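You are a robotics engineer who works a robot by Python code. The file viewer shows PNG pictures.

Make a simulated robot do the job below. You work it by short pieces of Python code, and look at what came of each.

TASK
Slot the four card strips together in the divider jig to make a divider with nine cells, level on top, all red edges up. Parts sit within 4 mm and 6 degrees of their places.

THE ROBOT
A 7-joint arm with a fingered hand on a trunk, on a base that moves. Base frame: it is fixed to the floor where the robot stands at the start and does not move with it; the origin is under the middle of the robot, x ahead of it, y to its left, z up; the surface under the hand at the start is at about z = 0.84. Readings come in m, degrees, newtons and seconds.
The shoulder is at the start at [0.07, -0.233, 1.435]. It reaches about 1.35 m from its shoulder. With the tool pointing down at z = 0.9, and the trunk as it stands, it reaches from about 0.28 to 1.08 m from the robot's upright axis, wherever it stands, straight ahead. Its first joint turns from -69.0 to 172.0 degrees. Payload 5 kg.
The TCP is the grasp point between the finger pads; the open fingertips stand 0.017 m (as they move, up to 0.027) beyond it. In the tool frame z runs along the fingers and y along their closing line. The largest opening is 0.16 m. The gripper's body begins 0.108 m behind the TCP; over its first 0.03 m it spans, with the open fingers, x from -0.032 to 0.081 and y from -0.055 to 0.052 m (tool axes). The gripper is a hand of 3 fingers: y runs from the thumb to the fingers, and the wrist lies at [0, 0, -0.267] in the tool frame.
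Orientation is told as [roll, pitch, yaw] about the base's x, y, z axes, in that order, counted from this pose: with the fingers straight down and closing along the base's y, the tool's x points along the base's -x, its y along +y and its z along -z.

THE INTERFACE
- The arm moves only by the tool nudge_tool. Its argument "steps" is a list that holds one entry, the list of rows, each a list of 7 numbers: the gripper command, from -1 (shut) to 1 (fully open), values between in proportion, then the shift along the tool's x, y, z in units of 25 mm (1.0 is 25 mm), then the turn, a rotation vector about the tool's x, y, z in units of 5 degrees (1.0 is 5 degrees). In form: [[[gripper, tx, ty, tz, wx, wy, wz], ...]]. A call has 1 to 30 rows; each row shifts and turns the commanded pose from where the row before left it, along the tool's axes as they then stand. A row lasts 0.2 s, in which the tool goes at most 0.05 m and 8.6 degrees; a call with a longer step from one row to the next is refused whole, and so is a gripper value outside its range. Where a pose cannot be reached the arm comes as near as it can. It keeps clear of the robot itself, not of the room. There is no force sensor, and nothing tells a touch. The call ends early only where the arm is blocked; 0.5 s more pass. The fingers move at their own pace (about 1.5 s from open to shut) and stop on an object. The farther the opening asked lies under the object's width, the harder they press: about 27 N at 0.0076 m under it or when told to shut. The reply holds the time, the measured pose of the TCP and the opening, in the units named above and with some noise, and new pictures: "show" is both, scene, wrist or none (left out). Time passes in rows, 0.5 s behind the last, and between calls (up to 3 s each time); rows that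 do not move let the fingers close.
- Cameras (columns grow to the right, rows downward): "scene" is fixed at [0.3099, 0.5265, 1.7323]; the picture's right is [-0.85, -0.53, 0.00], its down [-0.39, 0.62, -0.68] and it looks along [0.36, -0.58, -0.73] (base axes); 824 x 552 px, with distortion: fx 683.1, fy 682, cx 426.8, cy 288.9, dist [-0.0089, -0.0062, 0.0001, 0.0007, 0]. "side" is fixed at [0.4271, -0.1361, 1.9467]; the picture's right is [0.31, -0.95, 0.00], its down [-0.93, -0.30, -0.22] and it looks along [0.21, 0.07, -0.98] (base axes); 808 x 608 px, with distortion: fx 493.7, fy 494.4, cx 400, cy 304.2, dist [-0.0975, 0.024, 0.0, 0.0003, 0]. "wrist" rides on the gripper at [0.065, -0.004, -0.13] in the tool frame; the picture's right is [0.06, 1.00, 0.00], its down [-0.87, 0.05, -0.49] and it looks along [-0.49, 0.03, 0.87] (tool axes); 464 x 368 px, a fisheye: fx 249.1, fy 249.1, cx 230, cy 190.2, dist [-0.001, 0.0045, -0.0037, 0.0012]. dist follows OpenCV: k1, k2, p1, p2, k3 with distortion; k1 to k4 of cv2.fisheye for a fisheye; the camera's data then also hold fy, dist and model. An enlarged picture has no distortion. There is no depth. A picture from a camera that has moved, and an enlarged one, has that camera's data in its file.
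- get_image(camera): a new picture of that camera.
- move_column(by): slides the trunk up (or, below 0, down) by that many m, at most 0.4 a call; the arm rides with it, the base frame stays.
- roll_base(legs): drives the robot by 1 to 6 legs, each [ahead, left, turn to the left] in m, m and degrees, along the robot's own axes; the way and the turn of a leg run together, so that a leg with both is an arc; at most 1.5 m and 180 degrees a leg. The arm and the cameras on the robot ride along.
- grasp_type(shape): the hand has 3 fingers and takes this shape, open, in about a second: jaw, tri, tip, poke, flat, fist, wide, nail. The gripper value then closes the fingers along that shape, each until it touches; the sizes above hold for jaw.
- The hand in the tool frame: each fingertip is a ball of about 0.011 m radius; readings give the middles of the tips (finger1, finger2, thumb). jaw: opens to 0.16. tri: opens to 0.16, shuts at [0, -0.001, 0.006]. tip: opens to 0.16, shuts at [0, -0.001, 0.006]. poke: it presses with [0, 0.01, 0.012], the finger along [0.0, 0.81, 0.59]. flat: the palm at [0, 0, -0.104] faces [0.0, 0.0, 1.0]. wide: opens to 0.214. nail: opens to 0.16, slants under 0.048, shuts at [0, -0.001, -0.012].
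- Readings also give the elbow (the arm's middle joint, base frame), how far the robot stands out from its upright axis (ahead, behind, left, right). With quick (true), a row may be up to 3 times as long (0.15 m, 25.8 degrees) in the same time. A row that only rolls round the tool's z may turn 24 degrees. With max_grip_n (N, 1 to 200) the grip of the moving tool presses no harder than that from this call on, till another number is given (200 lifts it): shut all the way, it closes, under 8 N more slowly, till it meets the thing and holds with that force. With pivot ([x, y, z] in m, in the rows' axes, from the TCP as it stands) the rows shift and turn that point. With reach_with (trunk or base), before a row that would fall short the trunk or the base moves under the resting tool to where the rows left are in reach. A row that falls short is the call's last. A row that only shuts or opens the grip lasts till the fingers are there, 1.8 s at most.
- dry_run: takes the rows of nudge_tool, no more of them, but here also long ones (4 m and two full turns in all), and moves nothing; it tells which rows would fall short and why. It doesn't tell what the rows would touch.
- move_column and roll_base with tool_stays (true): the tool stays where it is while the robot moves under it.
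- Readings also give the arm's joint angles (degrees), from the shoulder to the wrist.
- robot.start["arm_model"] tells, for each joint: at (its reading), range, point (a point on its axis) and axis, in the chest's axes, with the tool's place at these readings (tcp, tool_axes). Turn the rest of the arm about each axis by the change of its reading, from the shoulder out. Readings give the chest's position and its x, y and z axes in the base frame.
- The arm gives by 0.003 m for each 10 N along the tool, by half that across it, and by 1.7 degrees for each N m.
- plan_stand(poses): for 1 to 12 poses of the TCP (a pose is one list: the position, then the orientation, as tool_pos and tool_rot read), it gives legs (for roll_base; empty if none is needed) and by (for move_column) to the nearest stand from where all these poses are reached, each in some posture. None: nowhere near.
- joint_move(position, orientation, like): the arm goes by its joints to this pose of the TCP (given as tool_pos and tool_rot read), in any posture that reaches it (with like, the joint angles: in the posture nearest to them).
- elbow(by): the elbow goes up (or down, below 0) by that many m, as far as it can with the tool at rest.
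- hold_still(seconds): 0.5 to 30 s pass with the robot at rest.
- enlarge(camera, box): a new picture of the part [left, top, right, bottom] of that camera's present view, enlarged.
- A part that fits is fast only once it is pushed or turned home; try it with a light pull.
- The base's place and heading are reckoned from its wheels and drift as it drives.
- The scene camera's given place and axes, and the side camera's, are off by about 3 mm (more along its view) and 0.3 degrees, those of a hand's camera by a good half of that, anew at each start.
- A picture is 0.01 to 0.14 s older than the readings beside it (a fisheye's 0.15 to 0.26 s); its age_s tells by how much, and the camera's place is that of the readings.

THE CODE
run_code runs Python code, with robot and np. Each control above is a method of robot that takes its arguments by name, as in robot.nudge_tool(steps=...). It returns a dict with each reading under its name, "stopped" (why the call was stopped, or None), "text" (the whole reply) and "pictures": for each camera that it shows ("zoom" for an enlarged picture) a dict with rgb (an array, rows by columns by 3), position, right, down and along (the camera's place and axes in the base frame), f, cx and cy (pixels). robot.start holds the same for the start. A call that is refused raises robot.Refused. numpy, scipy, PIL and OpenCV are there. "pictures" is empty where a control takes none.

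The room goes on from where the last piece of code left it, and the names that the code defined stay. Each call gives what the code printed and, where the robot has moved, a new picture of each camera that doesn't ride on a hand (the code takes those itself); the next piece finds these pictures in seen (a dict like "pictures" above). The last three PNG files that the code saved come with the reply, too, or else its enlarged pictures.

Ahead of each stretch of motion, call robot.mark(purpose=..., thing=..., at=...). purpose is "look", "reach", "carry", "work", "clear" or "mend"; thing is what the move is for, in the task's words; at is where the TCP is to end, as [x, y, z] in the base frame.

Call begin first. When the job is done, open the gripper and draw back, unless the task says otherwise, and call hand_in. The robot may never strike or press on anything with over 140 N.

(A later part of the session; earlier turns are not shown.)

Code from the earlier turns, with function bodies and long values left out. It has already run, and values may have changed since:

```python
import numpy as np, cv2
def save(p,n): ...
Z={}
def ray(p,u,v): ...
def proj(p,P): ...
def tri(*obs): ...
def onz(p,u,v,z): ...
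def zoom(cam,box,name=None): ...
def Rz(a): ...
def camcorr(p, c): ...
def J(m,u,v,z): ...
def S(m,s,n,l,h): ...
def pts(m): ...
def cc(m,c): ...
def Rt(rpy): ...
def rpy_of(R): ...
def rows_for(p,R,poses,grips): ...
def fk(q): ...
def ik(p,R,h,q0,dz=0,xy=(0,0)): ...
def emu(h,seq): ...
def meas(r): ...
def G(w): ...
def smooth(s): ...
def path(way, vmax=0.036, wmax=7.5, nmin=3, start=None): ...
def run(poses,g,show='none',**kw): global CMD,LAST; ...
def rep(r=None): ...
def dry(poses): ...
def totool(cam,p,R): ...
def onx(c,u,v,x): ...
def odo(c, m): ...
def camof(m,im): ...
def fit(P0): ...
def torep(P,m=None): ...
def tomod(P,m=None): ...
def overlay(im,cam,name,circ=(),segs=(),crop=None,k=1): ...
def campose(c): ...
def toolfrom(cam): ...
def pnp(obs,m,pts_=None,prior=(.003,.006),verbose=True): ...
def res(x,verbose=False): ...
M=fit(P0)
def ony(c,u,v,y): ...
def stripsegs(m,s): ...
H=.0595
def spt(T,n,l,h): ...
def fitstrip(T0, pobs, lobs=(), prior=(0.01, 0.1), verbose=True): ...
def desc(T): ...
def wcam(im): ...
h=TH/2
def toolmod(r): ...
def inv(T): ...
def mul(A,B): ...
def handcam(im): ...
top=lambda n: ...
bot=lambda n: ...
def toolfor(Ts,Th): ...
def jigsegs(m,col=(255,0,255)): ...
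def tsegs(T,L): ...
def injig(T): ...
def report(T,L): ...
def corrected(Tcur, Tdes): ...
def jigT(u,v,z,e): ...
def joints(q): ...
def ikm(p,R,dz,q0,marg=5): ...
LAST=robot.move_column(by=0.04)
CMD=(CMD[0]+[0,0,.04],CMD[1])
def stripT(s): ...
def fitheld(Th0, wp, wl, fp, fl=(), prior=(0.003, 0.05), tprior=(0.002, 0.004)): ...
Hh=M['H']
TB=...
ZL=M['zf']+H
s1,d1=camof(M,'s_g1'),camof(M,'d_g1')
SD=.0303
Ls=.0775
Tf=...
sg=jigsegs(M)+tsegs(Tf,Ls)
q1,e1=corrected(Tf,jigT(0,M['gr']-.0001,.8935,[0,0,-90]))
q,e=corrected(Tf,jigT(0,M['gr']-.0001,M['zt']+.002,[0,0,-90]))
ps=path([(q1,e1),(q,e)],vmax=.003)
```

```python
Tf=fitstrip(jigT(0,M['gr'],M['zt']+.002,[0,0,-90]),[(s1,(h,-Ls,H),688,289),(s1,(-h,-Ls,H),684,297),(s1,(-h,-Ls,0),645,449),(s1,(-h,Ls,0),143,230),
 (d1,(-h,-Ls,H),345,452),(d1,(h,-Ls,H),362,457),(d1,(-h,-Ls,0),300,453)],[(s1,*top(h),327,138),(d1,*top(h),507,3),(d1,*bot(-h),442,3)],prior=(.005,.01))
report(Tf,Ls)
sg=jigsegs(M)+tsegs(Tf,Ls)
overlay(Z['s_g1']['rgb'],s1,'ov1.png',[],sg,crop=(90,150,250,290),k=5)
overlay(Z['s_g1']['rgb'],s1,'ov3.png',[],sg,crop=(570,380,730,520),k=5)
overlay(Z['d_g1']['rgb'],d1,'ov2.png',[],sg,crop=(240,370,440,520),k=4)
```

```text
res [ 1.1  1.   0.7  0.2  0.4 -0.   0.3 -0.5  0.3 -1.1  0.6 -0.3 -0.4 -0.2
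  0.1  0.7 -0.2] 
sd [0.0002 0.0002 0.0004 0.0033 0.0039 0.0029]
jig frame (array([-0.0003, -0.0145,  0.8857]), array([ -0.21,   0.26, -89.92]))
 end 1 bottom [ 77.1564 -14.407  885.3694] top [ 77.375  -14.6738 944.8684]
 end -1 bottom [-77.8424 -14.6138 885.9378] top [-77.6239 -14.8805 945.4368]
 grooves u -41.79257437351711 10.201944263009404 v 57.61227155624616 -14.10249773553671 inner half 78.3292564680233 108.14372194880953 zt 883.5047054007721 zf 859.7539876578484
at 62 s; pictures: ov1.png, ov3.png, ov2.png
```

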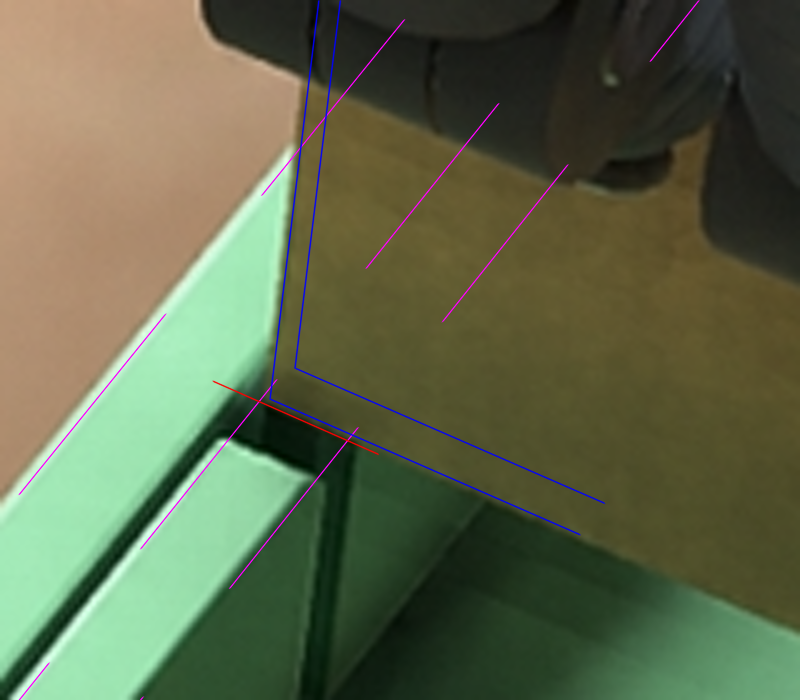

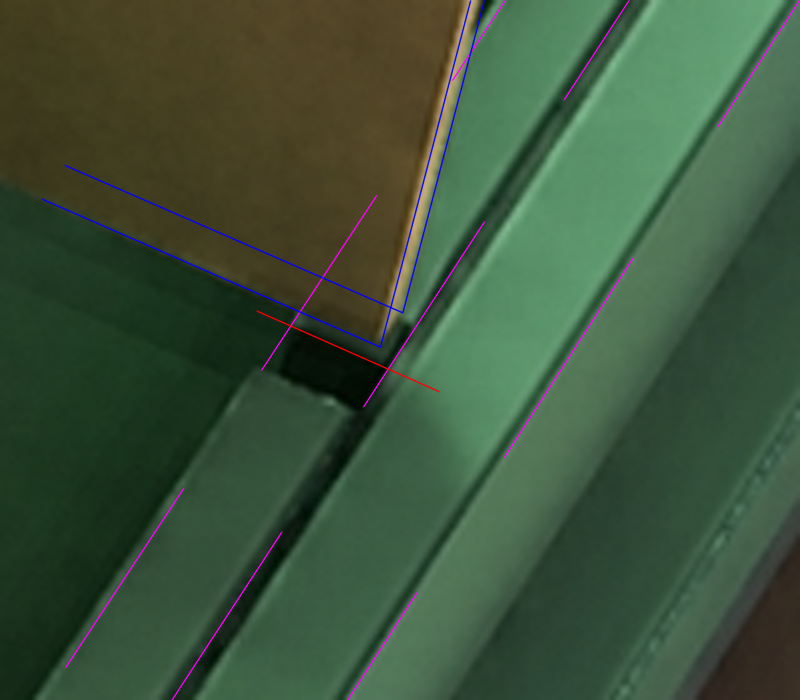

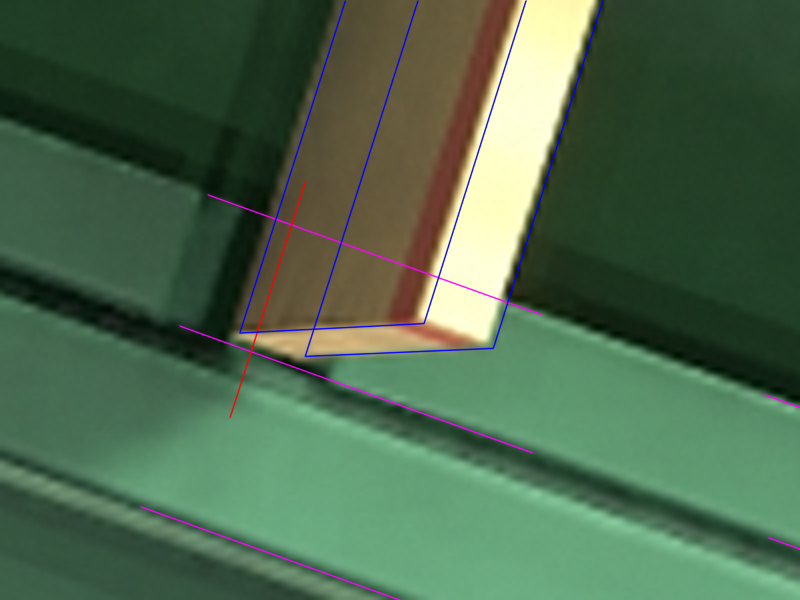

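```python
q,e=corrected(Tf,jigT(-.0001,M['gr']-.0002,M['zt']-.006,[-.1,.15,-89.95]));print(q-CMD[0],e-rpy_of(CMD[1]))
ps=path([(q,e)],vmax=.003)
r=run(ps+[ps[-1]],-1)
zoom('scene',[495,235,615,325],'s_g1');zoom('side',[440,375,500,425],'d_g1')
sg=tsegs(jigT(0,M['gr'],M['zt']-.006,[0,0,-90]),Ls)
overlay(Z['s_g1']['rgb'],s1,'ov1.png',[],sg,crop=(90,100,760,520),k=2)
overlay(Z['d_g1']['rgb'],d1,'ov2.png',[],sg,crop=(240,370,440,520),k=4)
```

```text
[ 0.0001  0.0003 -0.0081] [-0.1065 -0.1108 -0.0279]
t 63.5 pos [0.5929, -0.2605, 0.9328] rot [5.2, 0.9, -1.6] w 0.0 | cmd [ 0.5919 -0.2605  0.931 ] [ 5.6   1.05 -1.63]
 tips [[0.0147, 0.0106, 0.006], [-0.0148, 0.0099, 0.0065], [0.0005, -0.0092, 0.0039]] q [92.7, 83.8, -115.9, 131.4, -67.5, -12.5, 68.0] chest [0.0057, -0.0068, 1.4414]
at 64 s; pictures: scene, side, d_g1.png, ov1.png, ov2.png
```

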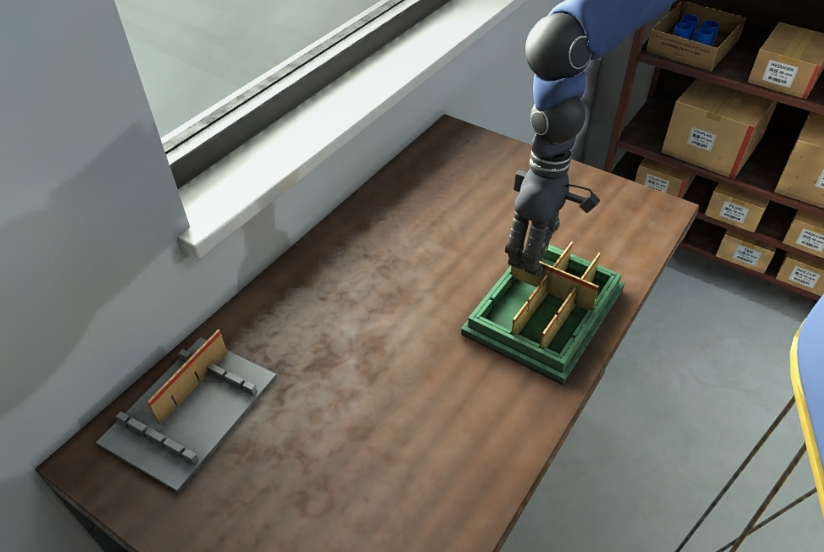

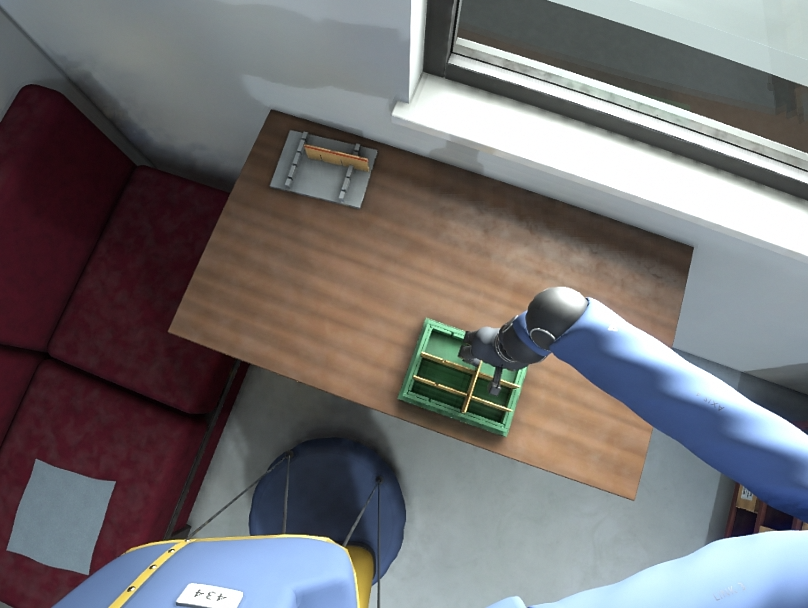

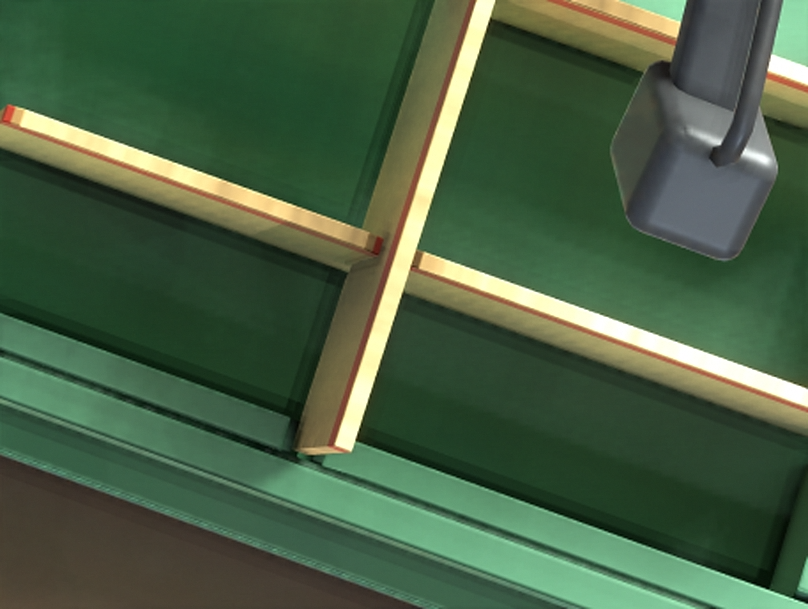

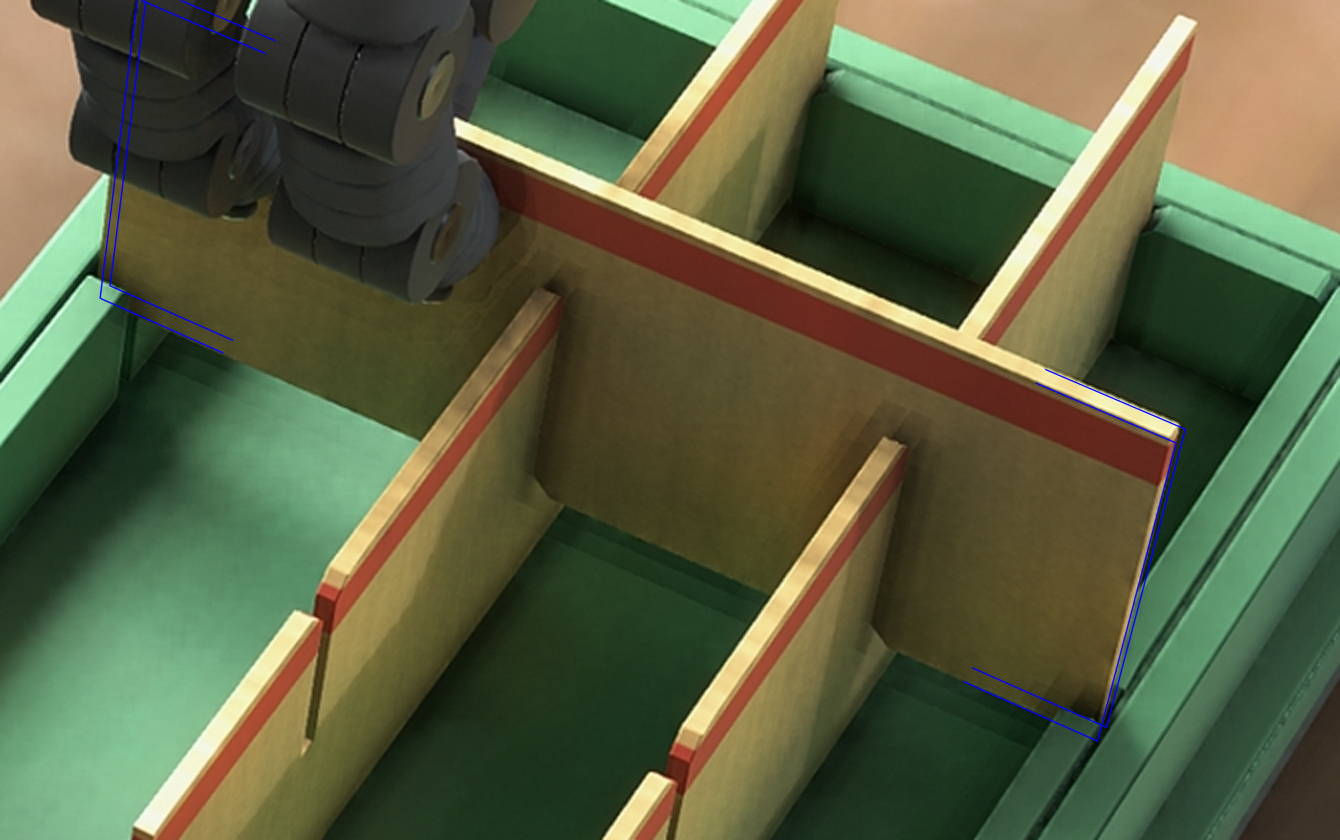

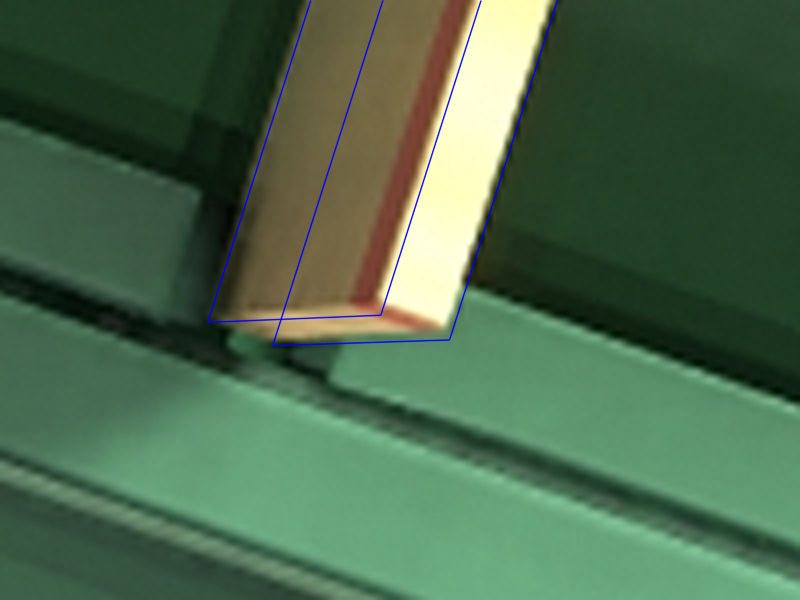

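```python
ps=path([(CMD[0]+[-.0005,0,-.0185],rpy_of(CMD[1]))],vmax=.004)
r=run(ps+[ps[-1]],-1)
zoom('scene',[495,235,615,325],'s_g1');zoom('side',[440,375,500,425],'d_g1')
sg=tsegs(jigT(0,M['gr'],M['zf'],[0,0,-90]),Ls)
overlay(Z['s_g1']['rgb'],s1,'ov1.png',[],sg,crop=(90,100,760,520),k=2)
```

```text
t 65.4 pos [0.5904, -0.2607, 0.915] rot [5.2, 0.9, -1.6] w 0.0 | cmd [ 0.5914 -0.2605  0.9125] [ 5.6   1.05 -1.63]
 tips [[0.0147, 0.0106, 0.006], [-0.0148, 0.0099, 0.0065], [0.0005, -0.0092, 0.0039]] q [90.8, 83.3, -116.5, 130.2, -65.3, -13.7, 66.8] chest [0.0051, -0.0066, 1.4413]
at 65 s; pictures: scene, side, s_g1.png, d_g1.png, ov1.png
```

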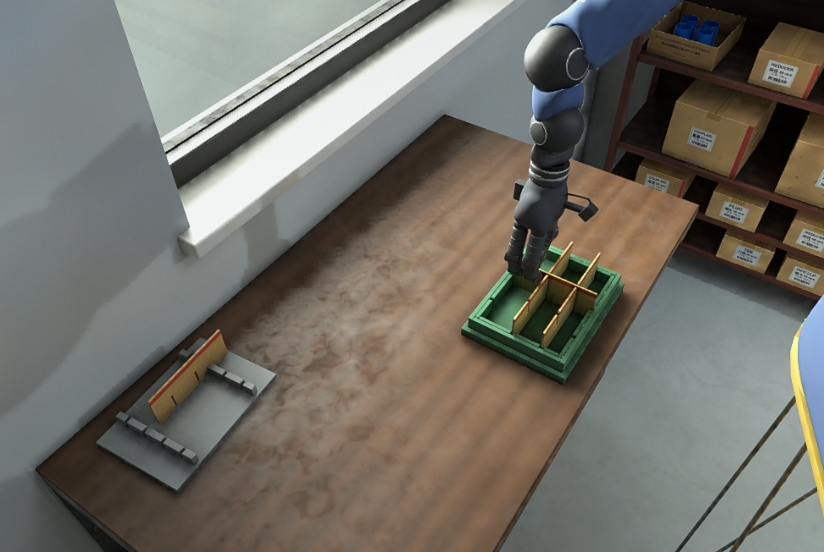

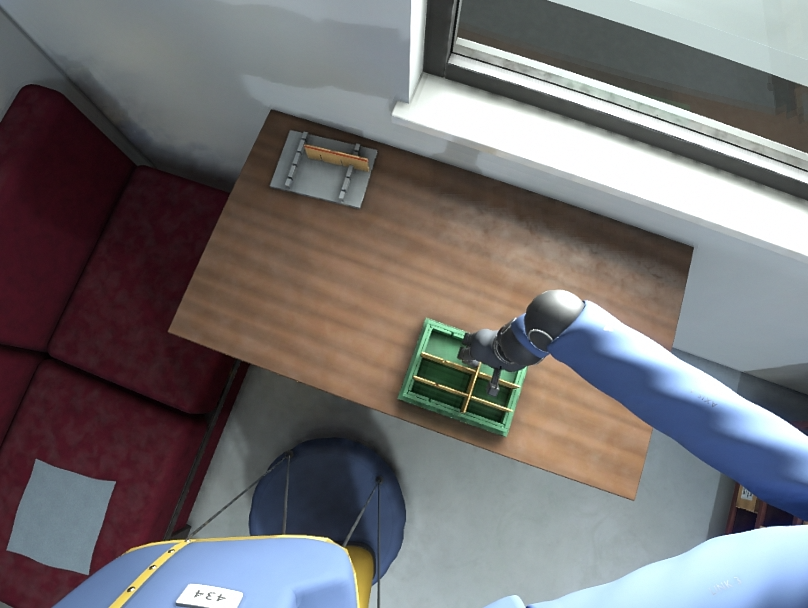

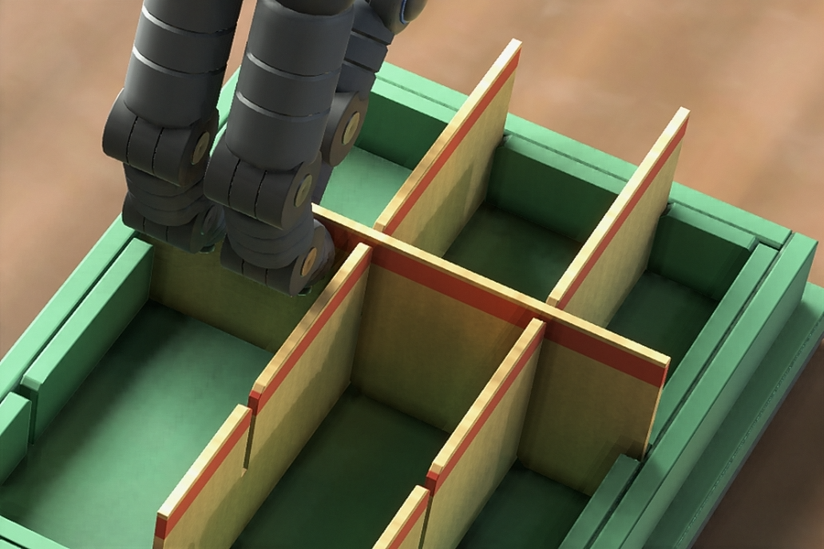

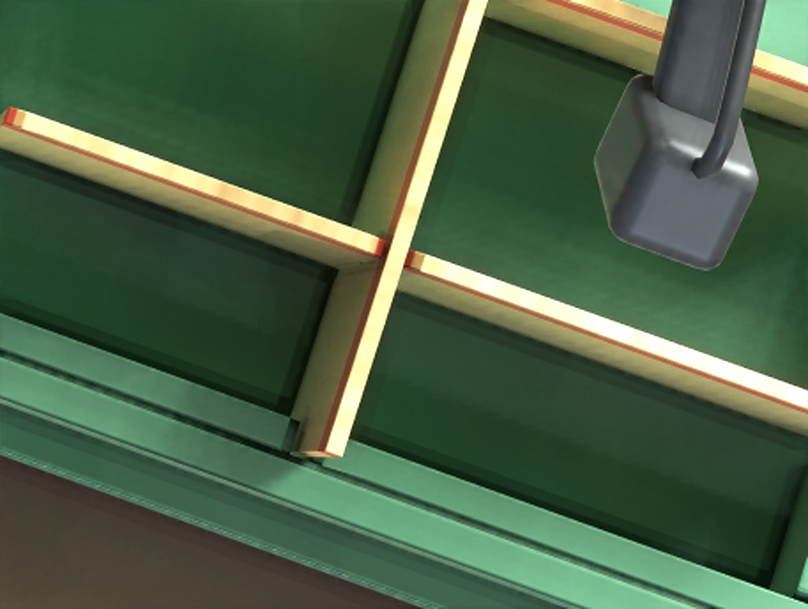

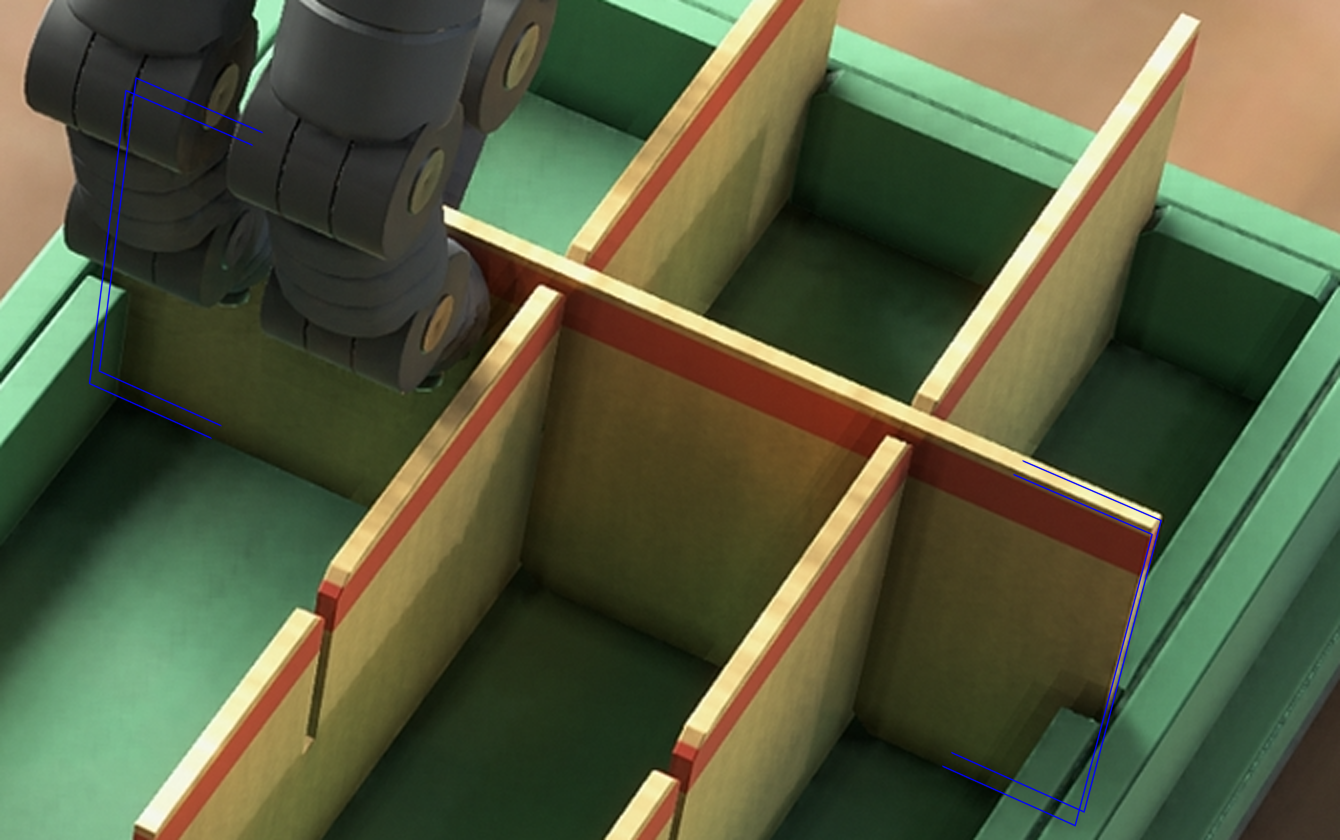

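```python
gB=torep(spt(TB,0,-.043,Hh));yB=desc(TB)[1][2]-M['oa']-90
eB=np.array([4.3,0,yB]);RB=Rt(eB)
pB=gB-RB@np.array([0,-.0005,-.0035]);print(gB,pB,eB)
e=rpy_of(CMD[1]);ps0=path([(CMD[0]+[0,0,.040],e)],vmax=.015)
ps=path([(ps0[-1][0]+[.045,.05,.018],e+[0,0,-12]),(pB+[-.04,-.035,.060],eB+[0,0,3]),(pB+[0,0,.036],eB)],vmax=.036,start=ps0[-1])
ps=ps[:-1]+path([(pB+[0,0,.028],eB),(pB,eB)],vmax=.011,start=ps[-2])
d=dry(ps0+ps);print(len(ps0),len(ps),d)
if 'every row' in d:
    robot.mark(purpose='clear',thing='first short card strip',at=[0.591,-0.26,0.953])
    r=run([CMD]*2+ps0,G(.012))
    robot.mark(purpose='reach',thing='second short card strip',at=[float(x) for x in pB])
    r=run(ps+[ps[-1]]*2,G(.017),show='wrist');save(r['pictures']['wrist'],'w11.png')
    zoom('wrist',[150,60,330,240],'v_h1')
```

```text
[0.9501 0.1542 0.9077] [0.9509 0.1542 0.9042] [  4.3      0.     -86.4253]
4 22 every row is in reach
fingertips at the last pose, as now bent (base frame): [[0.961, 0.169, 0.9], [0.963, 0.139, 0.9], [0.943, 0.153, 0.901]]
t 67.6 pos [0.5907, -0.26, 0.9541] rot [5.3, 0.8, -1.6] w 0.0138 | cmd [ 0.5914 -0.2605  0.9525] [ 5.6   1.05 -1.63]
 tips [[0.0152, 0.0166, 0.0059], [-0.0151, 0.0164, 0.0058], [0.0007, -0.0177, 0.0046]] q [93.1, 84.8, -113.0, 132.7, -70.2, -10.8, 69.0] chest [0.0054, -0.0068, 1.4411]
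t 72.5 pos [0.9509, 0.1526, 0.9056] rot [4.5, -0.5, -86.3] w 0.0189 | cmd [0.9509 0.1542 0.9042] [  4.3    0.   -86.43]
 tips [[0.0154, 0.019, 0.0059], [-0.0144, 0.0198, 0.0055], [0.0007, -0.0192, 0.0047]] q [84.9, 26.6, -105.4, 68.9, -69.9, -2.5, 151.9] chest [0.0106, -0.0023, 1.458]
at 73 s; pictures: scene, side, w11.png, v_h1.png
```

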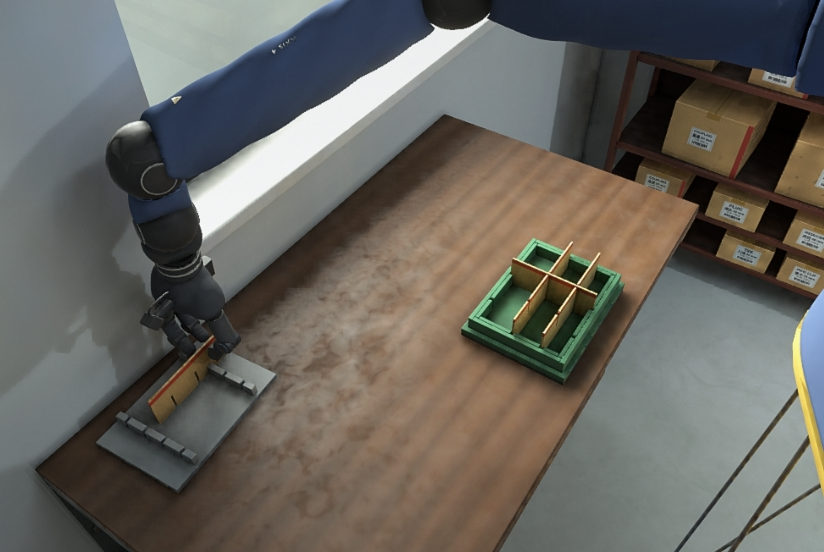

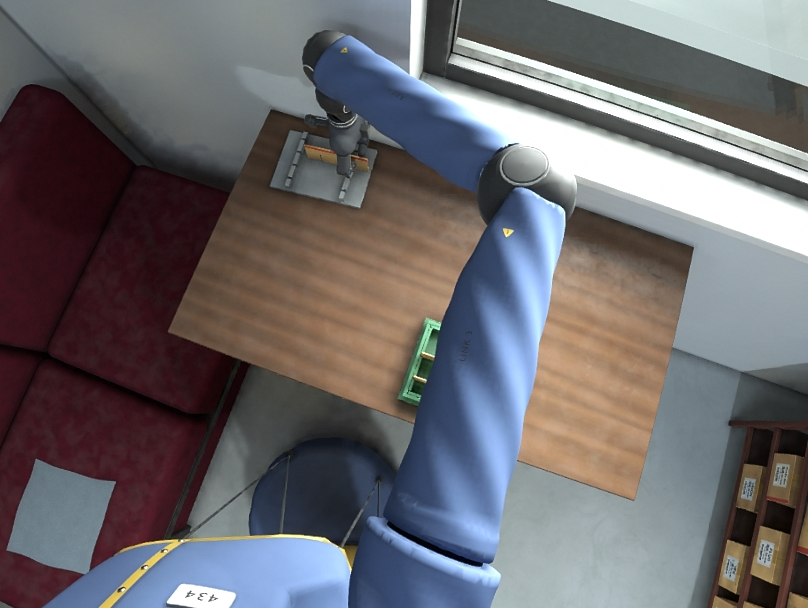

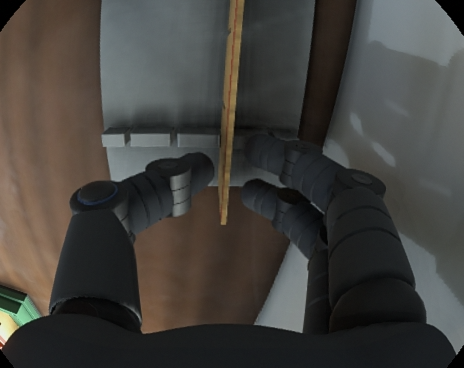

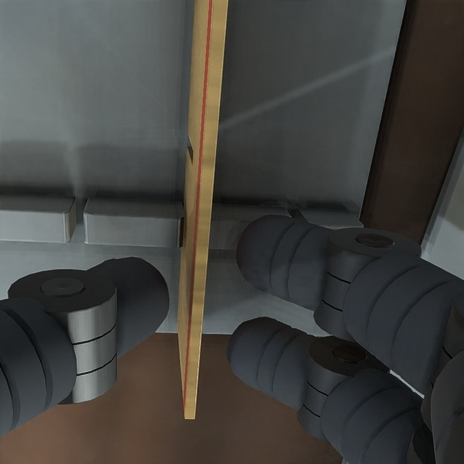

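```python
c=handcam('v_h1');print('end',onz(c,190,418,-.002),onz(c,220.5,5,-.002))
t2=(CMD[0]+CMD[1]@[0,-.0015,0],CMD[1])
r=run([t2]*4,[G(.012),-1,-1,-1])
robot.mark(purpose='carry',thing='second short card strip',at=[0.594,-0.188,0.915])
a=CMD[0];e=rpy_of(CMD[1])
ps=path([(a+[0,0,.034],e),(a+[-.025,-.004,.080],e)],vmax=.016)
r=run(ps+[ps[-1]],-1,show='wrist')
zoom('wrist',[200,0,280,90],'v_h2');zoom('wrist',[195,120,265,235],'v_h3');zoom('scene',[125,275,285,425],'s_h2')
```

```text
end [-0.0335 -0.0017 -0.002 ] [ 0.0697 -0.0009 -0.002 ]
t 74.2 pos [0.9503, 0.1538, 0.9045] rot [4.5, -0.5, -86.3] w 0.0 | cmd [0.9494 0.1541 0.9041] [  4.3    0.   -86.43]
 tips [[0.0143, 0.0093, 0.0063], [-0.015, 0.01, 0.0064], [0.0003, -0.0099, 0.0035]] q [84.9, 26.7, -105.4, 69.1, -69.9, -2.6, 152.0] chest [0.0106, -0.0023, 1.458]
t 76.5 pos [0.9247, 0.1498, 0.9857] rot [4.5, -0.5, -86.3] w 0.0 | cmd [0.9244 0.1501 0.9841] [  4.3    0.   -86.43]
 tips [[0.0143, 0.0093, 0.0063], [-0.015, 0.01, 0.0064], [0.0003, -0.0099, 0.0035]] q [89.9, 29.7, -103.3, 77.8, -75.4, -2.0, 157.1] chest [0.0087, -0.0014, 1.4545]
at 76 s; pictures: scene, side, v_h2.png, v_h3.png, s_h2.png
```

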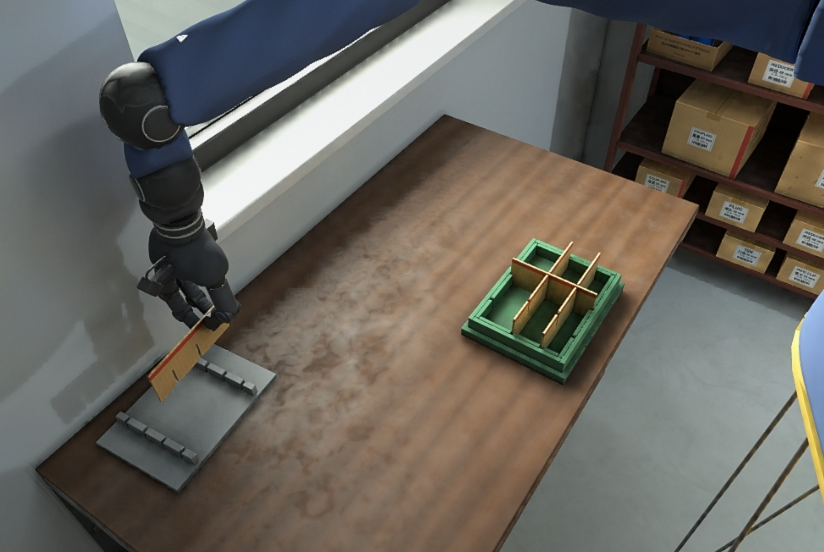

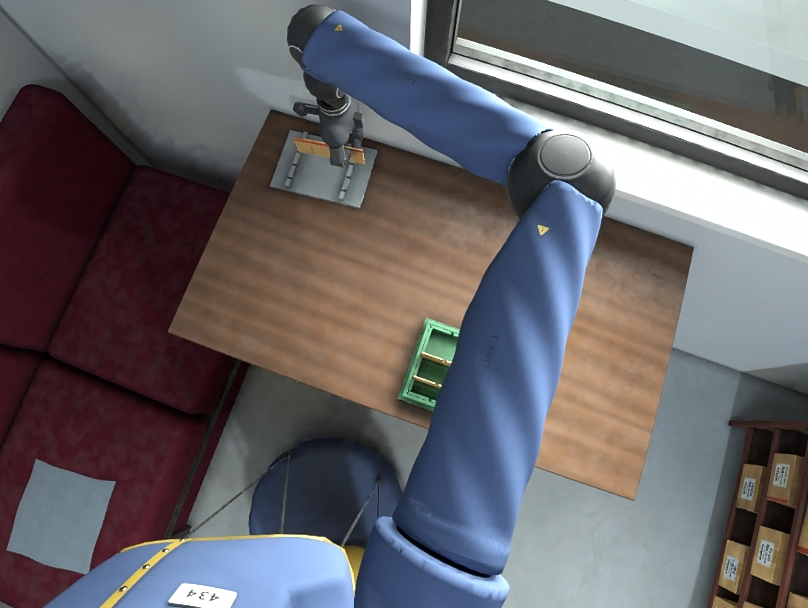

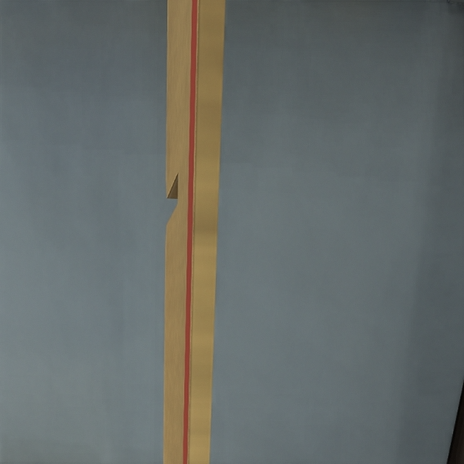

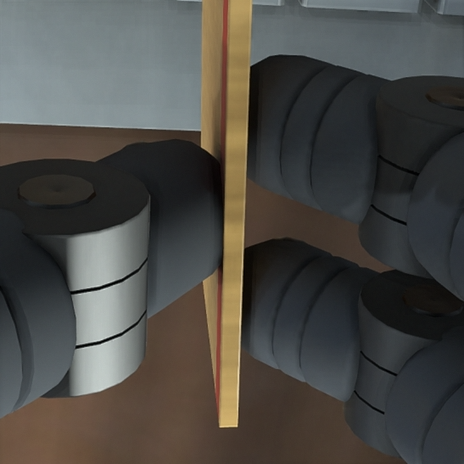

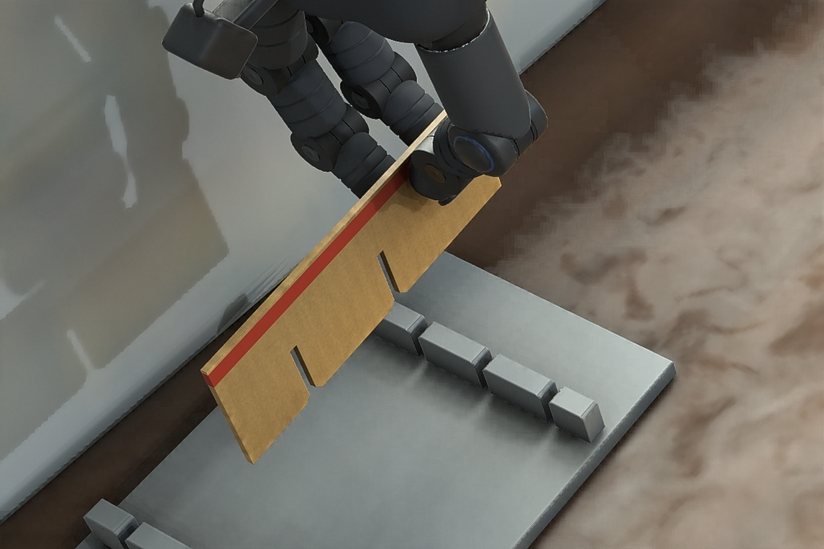

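```python
c2,c3,cs=handcam('v_h2'),handcam('v_h3'),camof(M,'s_h2')
Th0=mul(inv((tomod(pB),Rz(M['oa'])@RB)),TB)
ThB,TBw=fitheld(Th0,[(c3,(0,-Ls,H),228.5,427,1.5)],[(c2,*top(-h),199,10),(c2,*top(h),225,10),(c2,*top(-h),188,455),(c2,*top(h),210,455),(c2,*bot(-h),167,10),(c2,*bot(-h),163.5,455),(c3,*top(0),240,10)],
  [(cs,(0,Ls,H),205,372),(cs,(-h,Ls,0),253,464,2),(cs,(-h,-Ls,0),502,185,2),(cs,(-h,-M['gn'],SD),295,348,2),(cs,(-h,-M['gf'],SD),381,251,2)],prior=(.002,.04))
print([spt(ThB,0,l,z) for l in (Ls,-Ls) for z in (H,0)])
hv,he=toolfor(jigT(0,M['gl']-.0015,ZL+.007,[0,0,90]),ThB);print(hv,he)
ps=path([([.85,.09,1.0],[4.5,0,-68]),(hv+[.025,.035,.018],he+[0,0,-7]),(hv,he)],vmax=.034)
d=dry(ps);print(len(ps),d)
if 'every row' in d:
    r=run(ps+[ps[-1]]*3,-1,show='wrist');save(r['pictures']['wrist'],'w12.png')
    zoom('scene',[478,258,598,348],'s_i1');zoom('side',[410,362,470,412],'d_i1')
```

```text
res [-0.   0.   0.4 -0.1 -0.1  0.2 -0.4  0.1 -0.3 -0.5 -0.4  0.9 -0.3  0.1
 -0.2 -0.3  0.4  0.2  0.9] tool corr [ 0.0001  0.0003 -0.     -0.0007  0.0001 -0.0006]
[array([ 0.1211, -0.0043, -0.0042]), array([ 0.1212, -0.0093,  0.0551]), array([-0.0337,  0.0017, -0.0036]), array([-0.0337, -0.0032,  0.0557])]
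[ 0.5955 -0.1877  0.982 ] [ 4.7375 -0.0556 -3.5585]
16 every row is in reach
fingertips at the last pose, as now bent (base frame): [[0.581, -0.177, 0.978], [0.611, -0.178, 0.978], [0.595, -0.197, 0.978]]
t 80.3 pos [0.5974, -0.1892, 0.984] rot [4.2, -0.2, -3.8] w 0.0 | cmd [ 0.5955 -0.1877  0.982 ] [ 4.74 -0.06 -3.56]
 tips [[0.0143, 0.0093, 0.0063], [-0.015, 0.01, 0.0064], [0.0003, -0.0099, 0.0035]] q [100.9, 74.9, -117.6, 135.7, -71.8, -10.2, 84.2] chest [0.0063, -0.0061, 1.4374]
at 80 s; pictures: scene, side, w12.png, s_i1.png, d_i1.png
```

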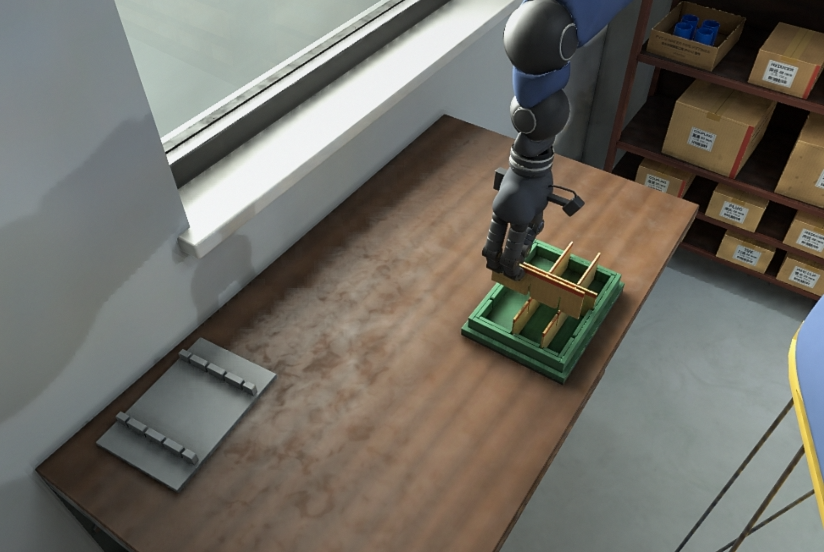

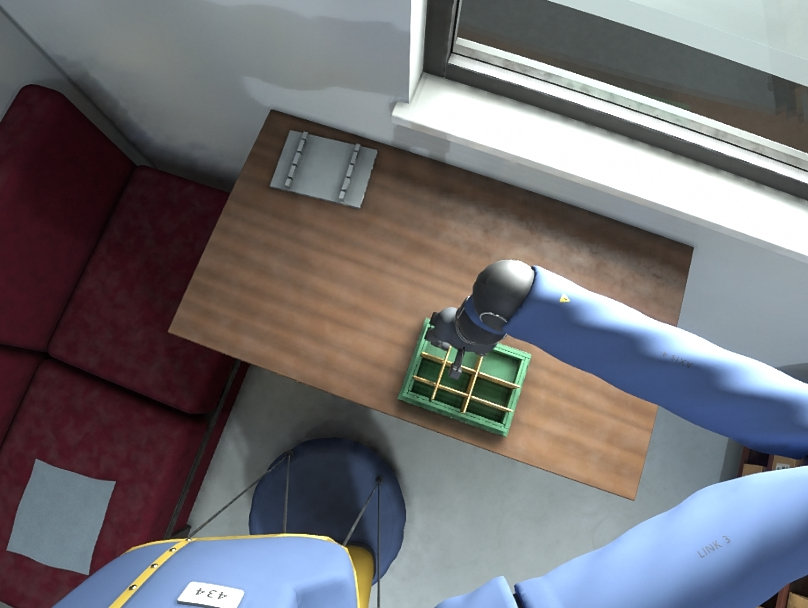

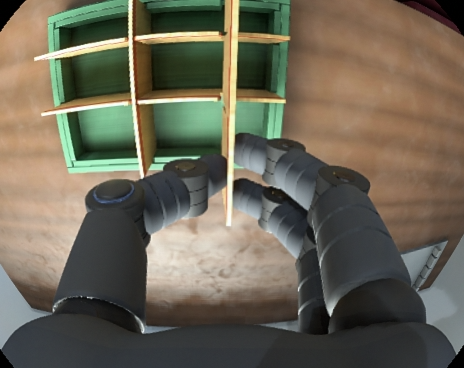

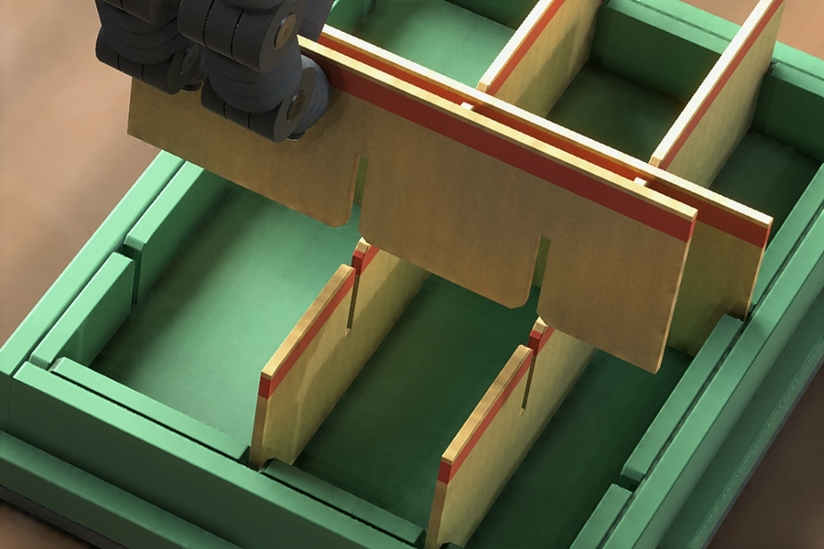

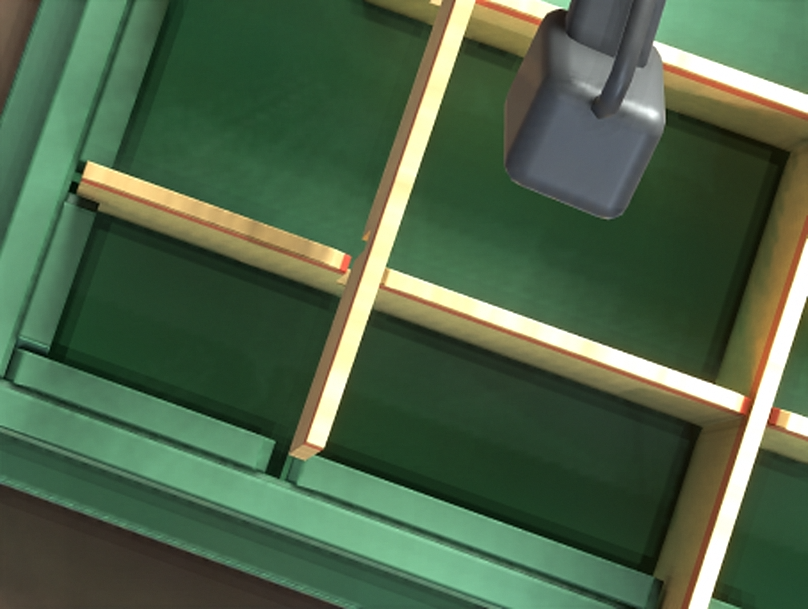

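```python
s1,d1=camof(M,'s_i1'),camof(M,'d_i1')
Tk=mul(toolmod(LAST),ThB);report(Tk,Ls)
Tf=fitstrip(Tk,[(s1,(-h,Ls,H),698,210),(s1,(h,Ls,H),694,218),(s1,(h,Ls,0),655,373),(s1,(h,-Ls,0),127,133),(s1,(h,-M['gf'],SD),363,155),(s1,(h,-M['gn'],SD),545,237),
 (d1,(h,Ls,H),305,442),(d1,(-h,Ls,H),323,448),(d1,(h,Ls,0),289,453)],[(s1,*top(-h),300,35),(d1,*top(-h),473,3),(d1,*bot(h),412,100)],prior=(.005,.01))
report(Tf,Ls)
sg=jigsegs(M)+tsegs(Tf,Ls)+[(spt(Tf,n,-.03,z),spt(Tf,n,.06,z)) for n,z in((h,0),(-h,H))]
for u in (M['gf'],M['gn']):
    sg+=[(J(M,u-.006,M['gl'],ZL),J(M,u+.006,M['gl'],ZL),(255,0,0))]
overlay(Z['s_i1']['rgb'],s1,'ov1.png',[],sg,crop=(100,20,740,500),k=2)
overlay(Z['d_i1']['rgb'],d1,'ov2.png',[],sg,crop=(230,0,520,520),k=2.5)
```

```text
jig frame (array([0.002 , 0.0543, 0.9282]), array([-0.12,  0.54, 89.76]))
 end 1 bottom [-75.4779  54.6387 927.9881] top [-75.6034  55.2029 987.4853]
 end -1 bottom [ 79.5204  53.9838 928.3214] top [ 79.3948  54.548  987.8186]
 grooves u -41.79257437351711 10.201944263009404 v 57.61227155624616 -14.10249773553671 inner half 78.3292564680233 108.14372194880953 zt 883.5047054007721 zf 859.7539876578484
res [ 0.2  0.1 -0.6 -0.1  0.3  0.1  0.7 -0.9 -0.7  0.2 -0.2  0.3  0.2 -0.3
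  0.2  0.1  0.2  0.6  0.   0.2 -1.9] 
sd [0.0002 0.0003 0.0003 0.0031 0.004  0.0028]
jig frame (array([0.0016, 0.0571, 0.9281]), array([-0.25,  1.03, 89.83]))
 end 1 bottom [-75.9162  57.3145 927.8021] top [-76.1727  58.3833 987.292 ]
 end -1 bottom [ 79.0817  56.8754 928.4783] top [ 78.8252  57.9441 987.9681]
 grooves u -41.79257437351711 10.201944263009404 v 57.61227155624616 -14.10249773553671 inner half 78.3292564680233 108.14372194880953 zt 883.5047054007721 zf 859.7539876578484
at 80 s; pictures: ov1.png, ov2.png
```

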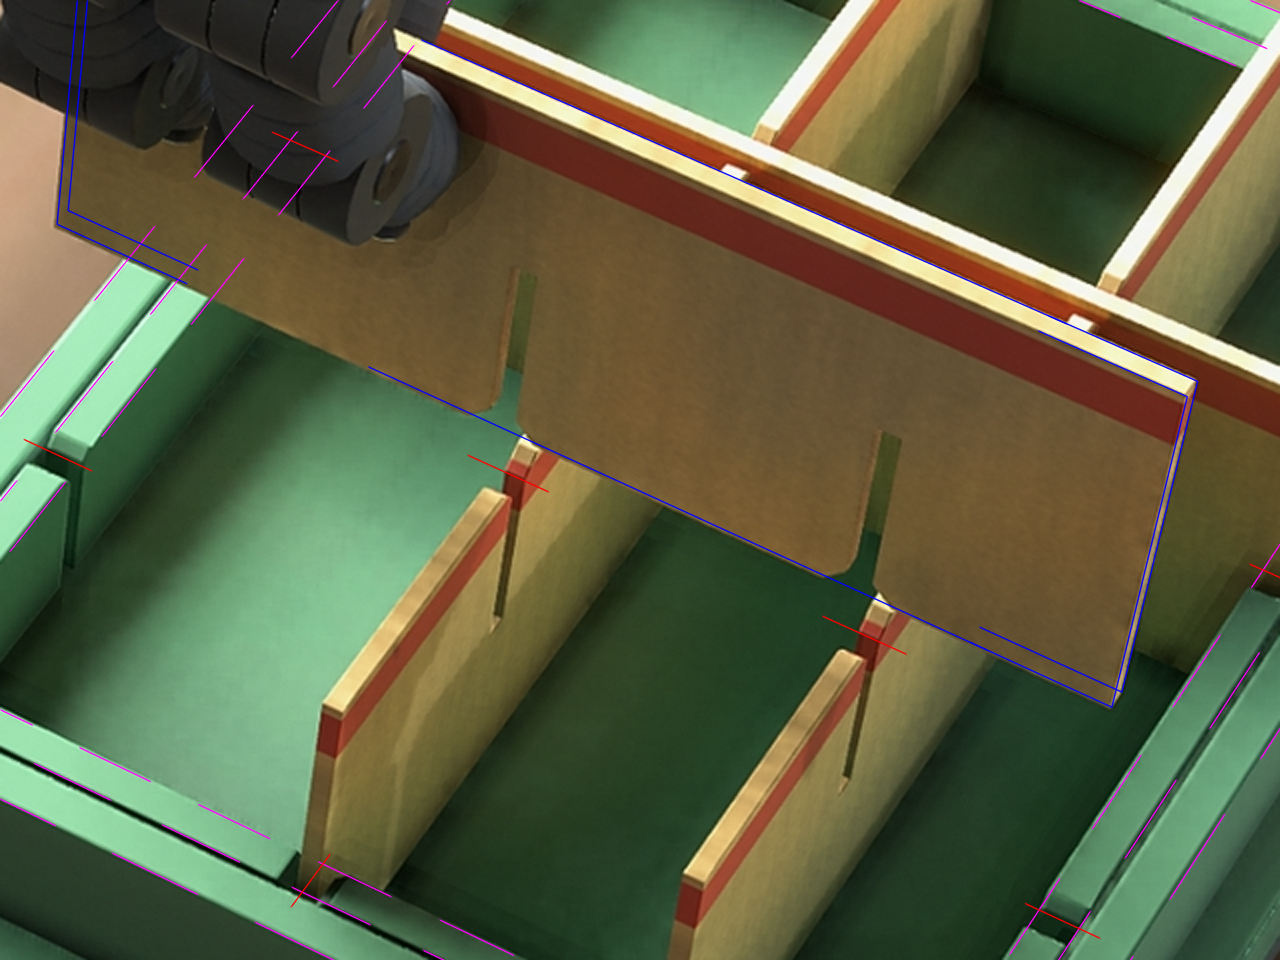

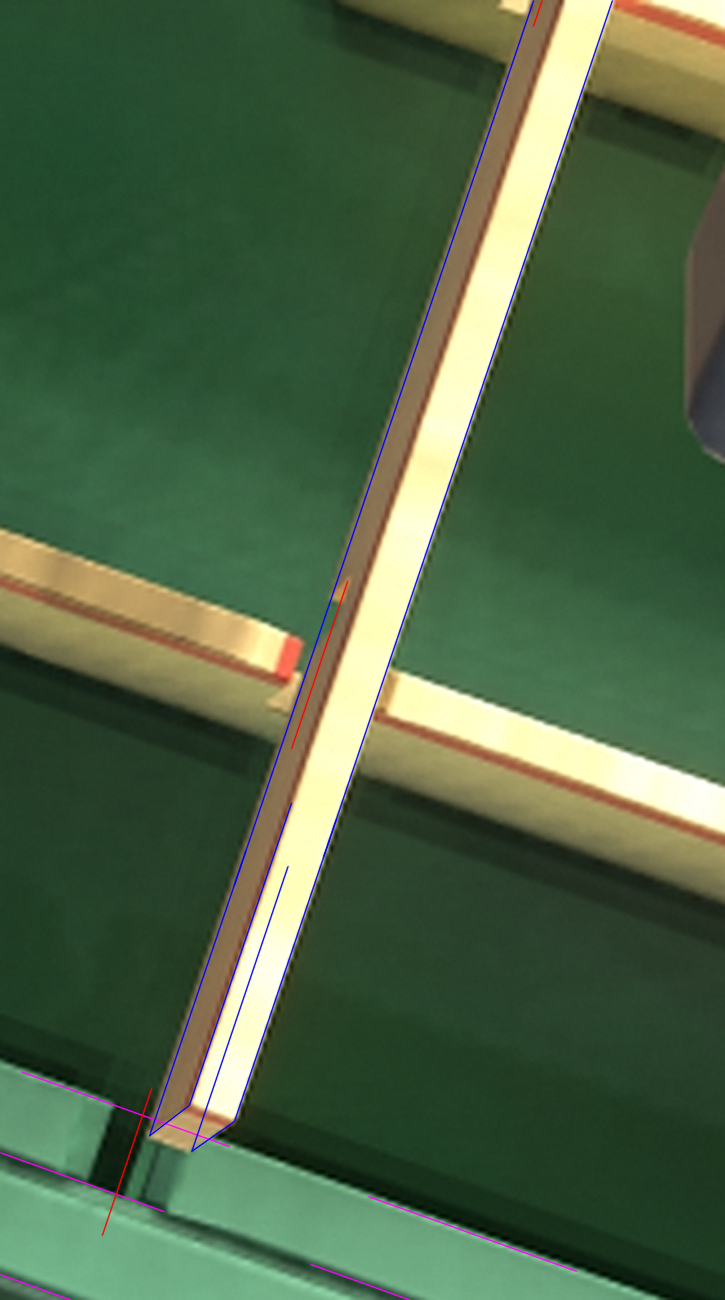

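```python
q1,e1=corrected(Tf,jigT(-.0002,M['gl']+.0001,ZL+.003,[0,0,90]));q,e=corrected(Tf,jigT(-.0002,M['gl']+.0001,ZL-.024,[0,0,90]));print(q-CMD[0],e-rpy_of(CMD[1]))
ps=path([(q1,e1),(q,e)],vmax=.005)
r=run(ps+[ps[-1]]*2,-1)
zoom('scene',[478,258,598,348],'s_i1');zoom('side',[410,362,470,412],'d_i1')
```

```text
[-0.0016 -0.0002 -0.0331] [1.0187 0.2871 0.1661]
t 82.6 pos [0.5948, -0.1878, 0.9496] rot [5.2, -0.2, -3.8] w 0.0 | cmd [ 0.594  -0.1879  0.9489] [ 5.76  0.23 -3.39]
 tips [[0.0143, 0.0093, 0.0063], [-0.015, 0.01, 0.0064], [0.0003, -0.0099, 0.0035]] q [97.0, 75.2, -118.4, 134.2, -67.6, -13.4, 81.3] chest [0.0063, -0.0061, 1.4374]
at 83 s; pictures: scene, side, s_i1.png, d_i1.png
```

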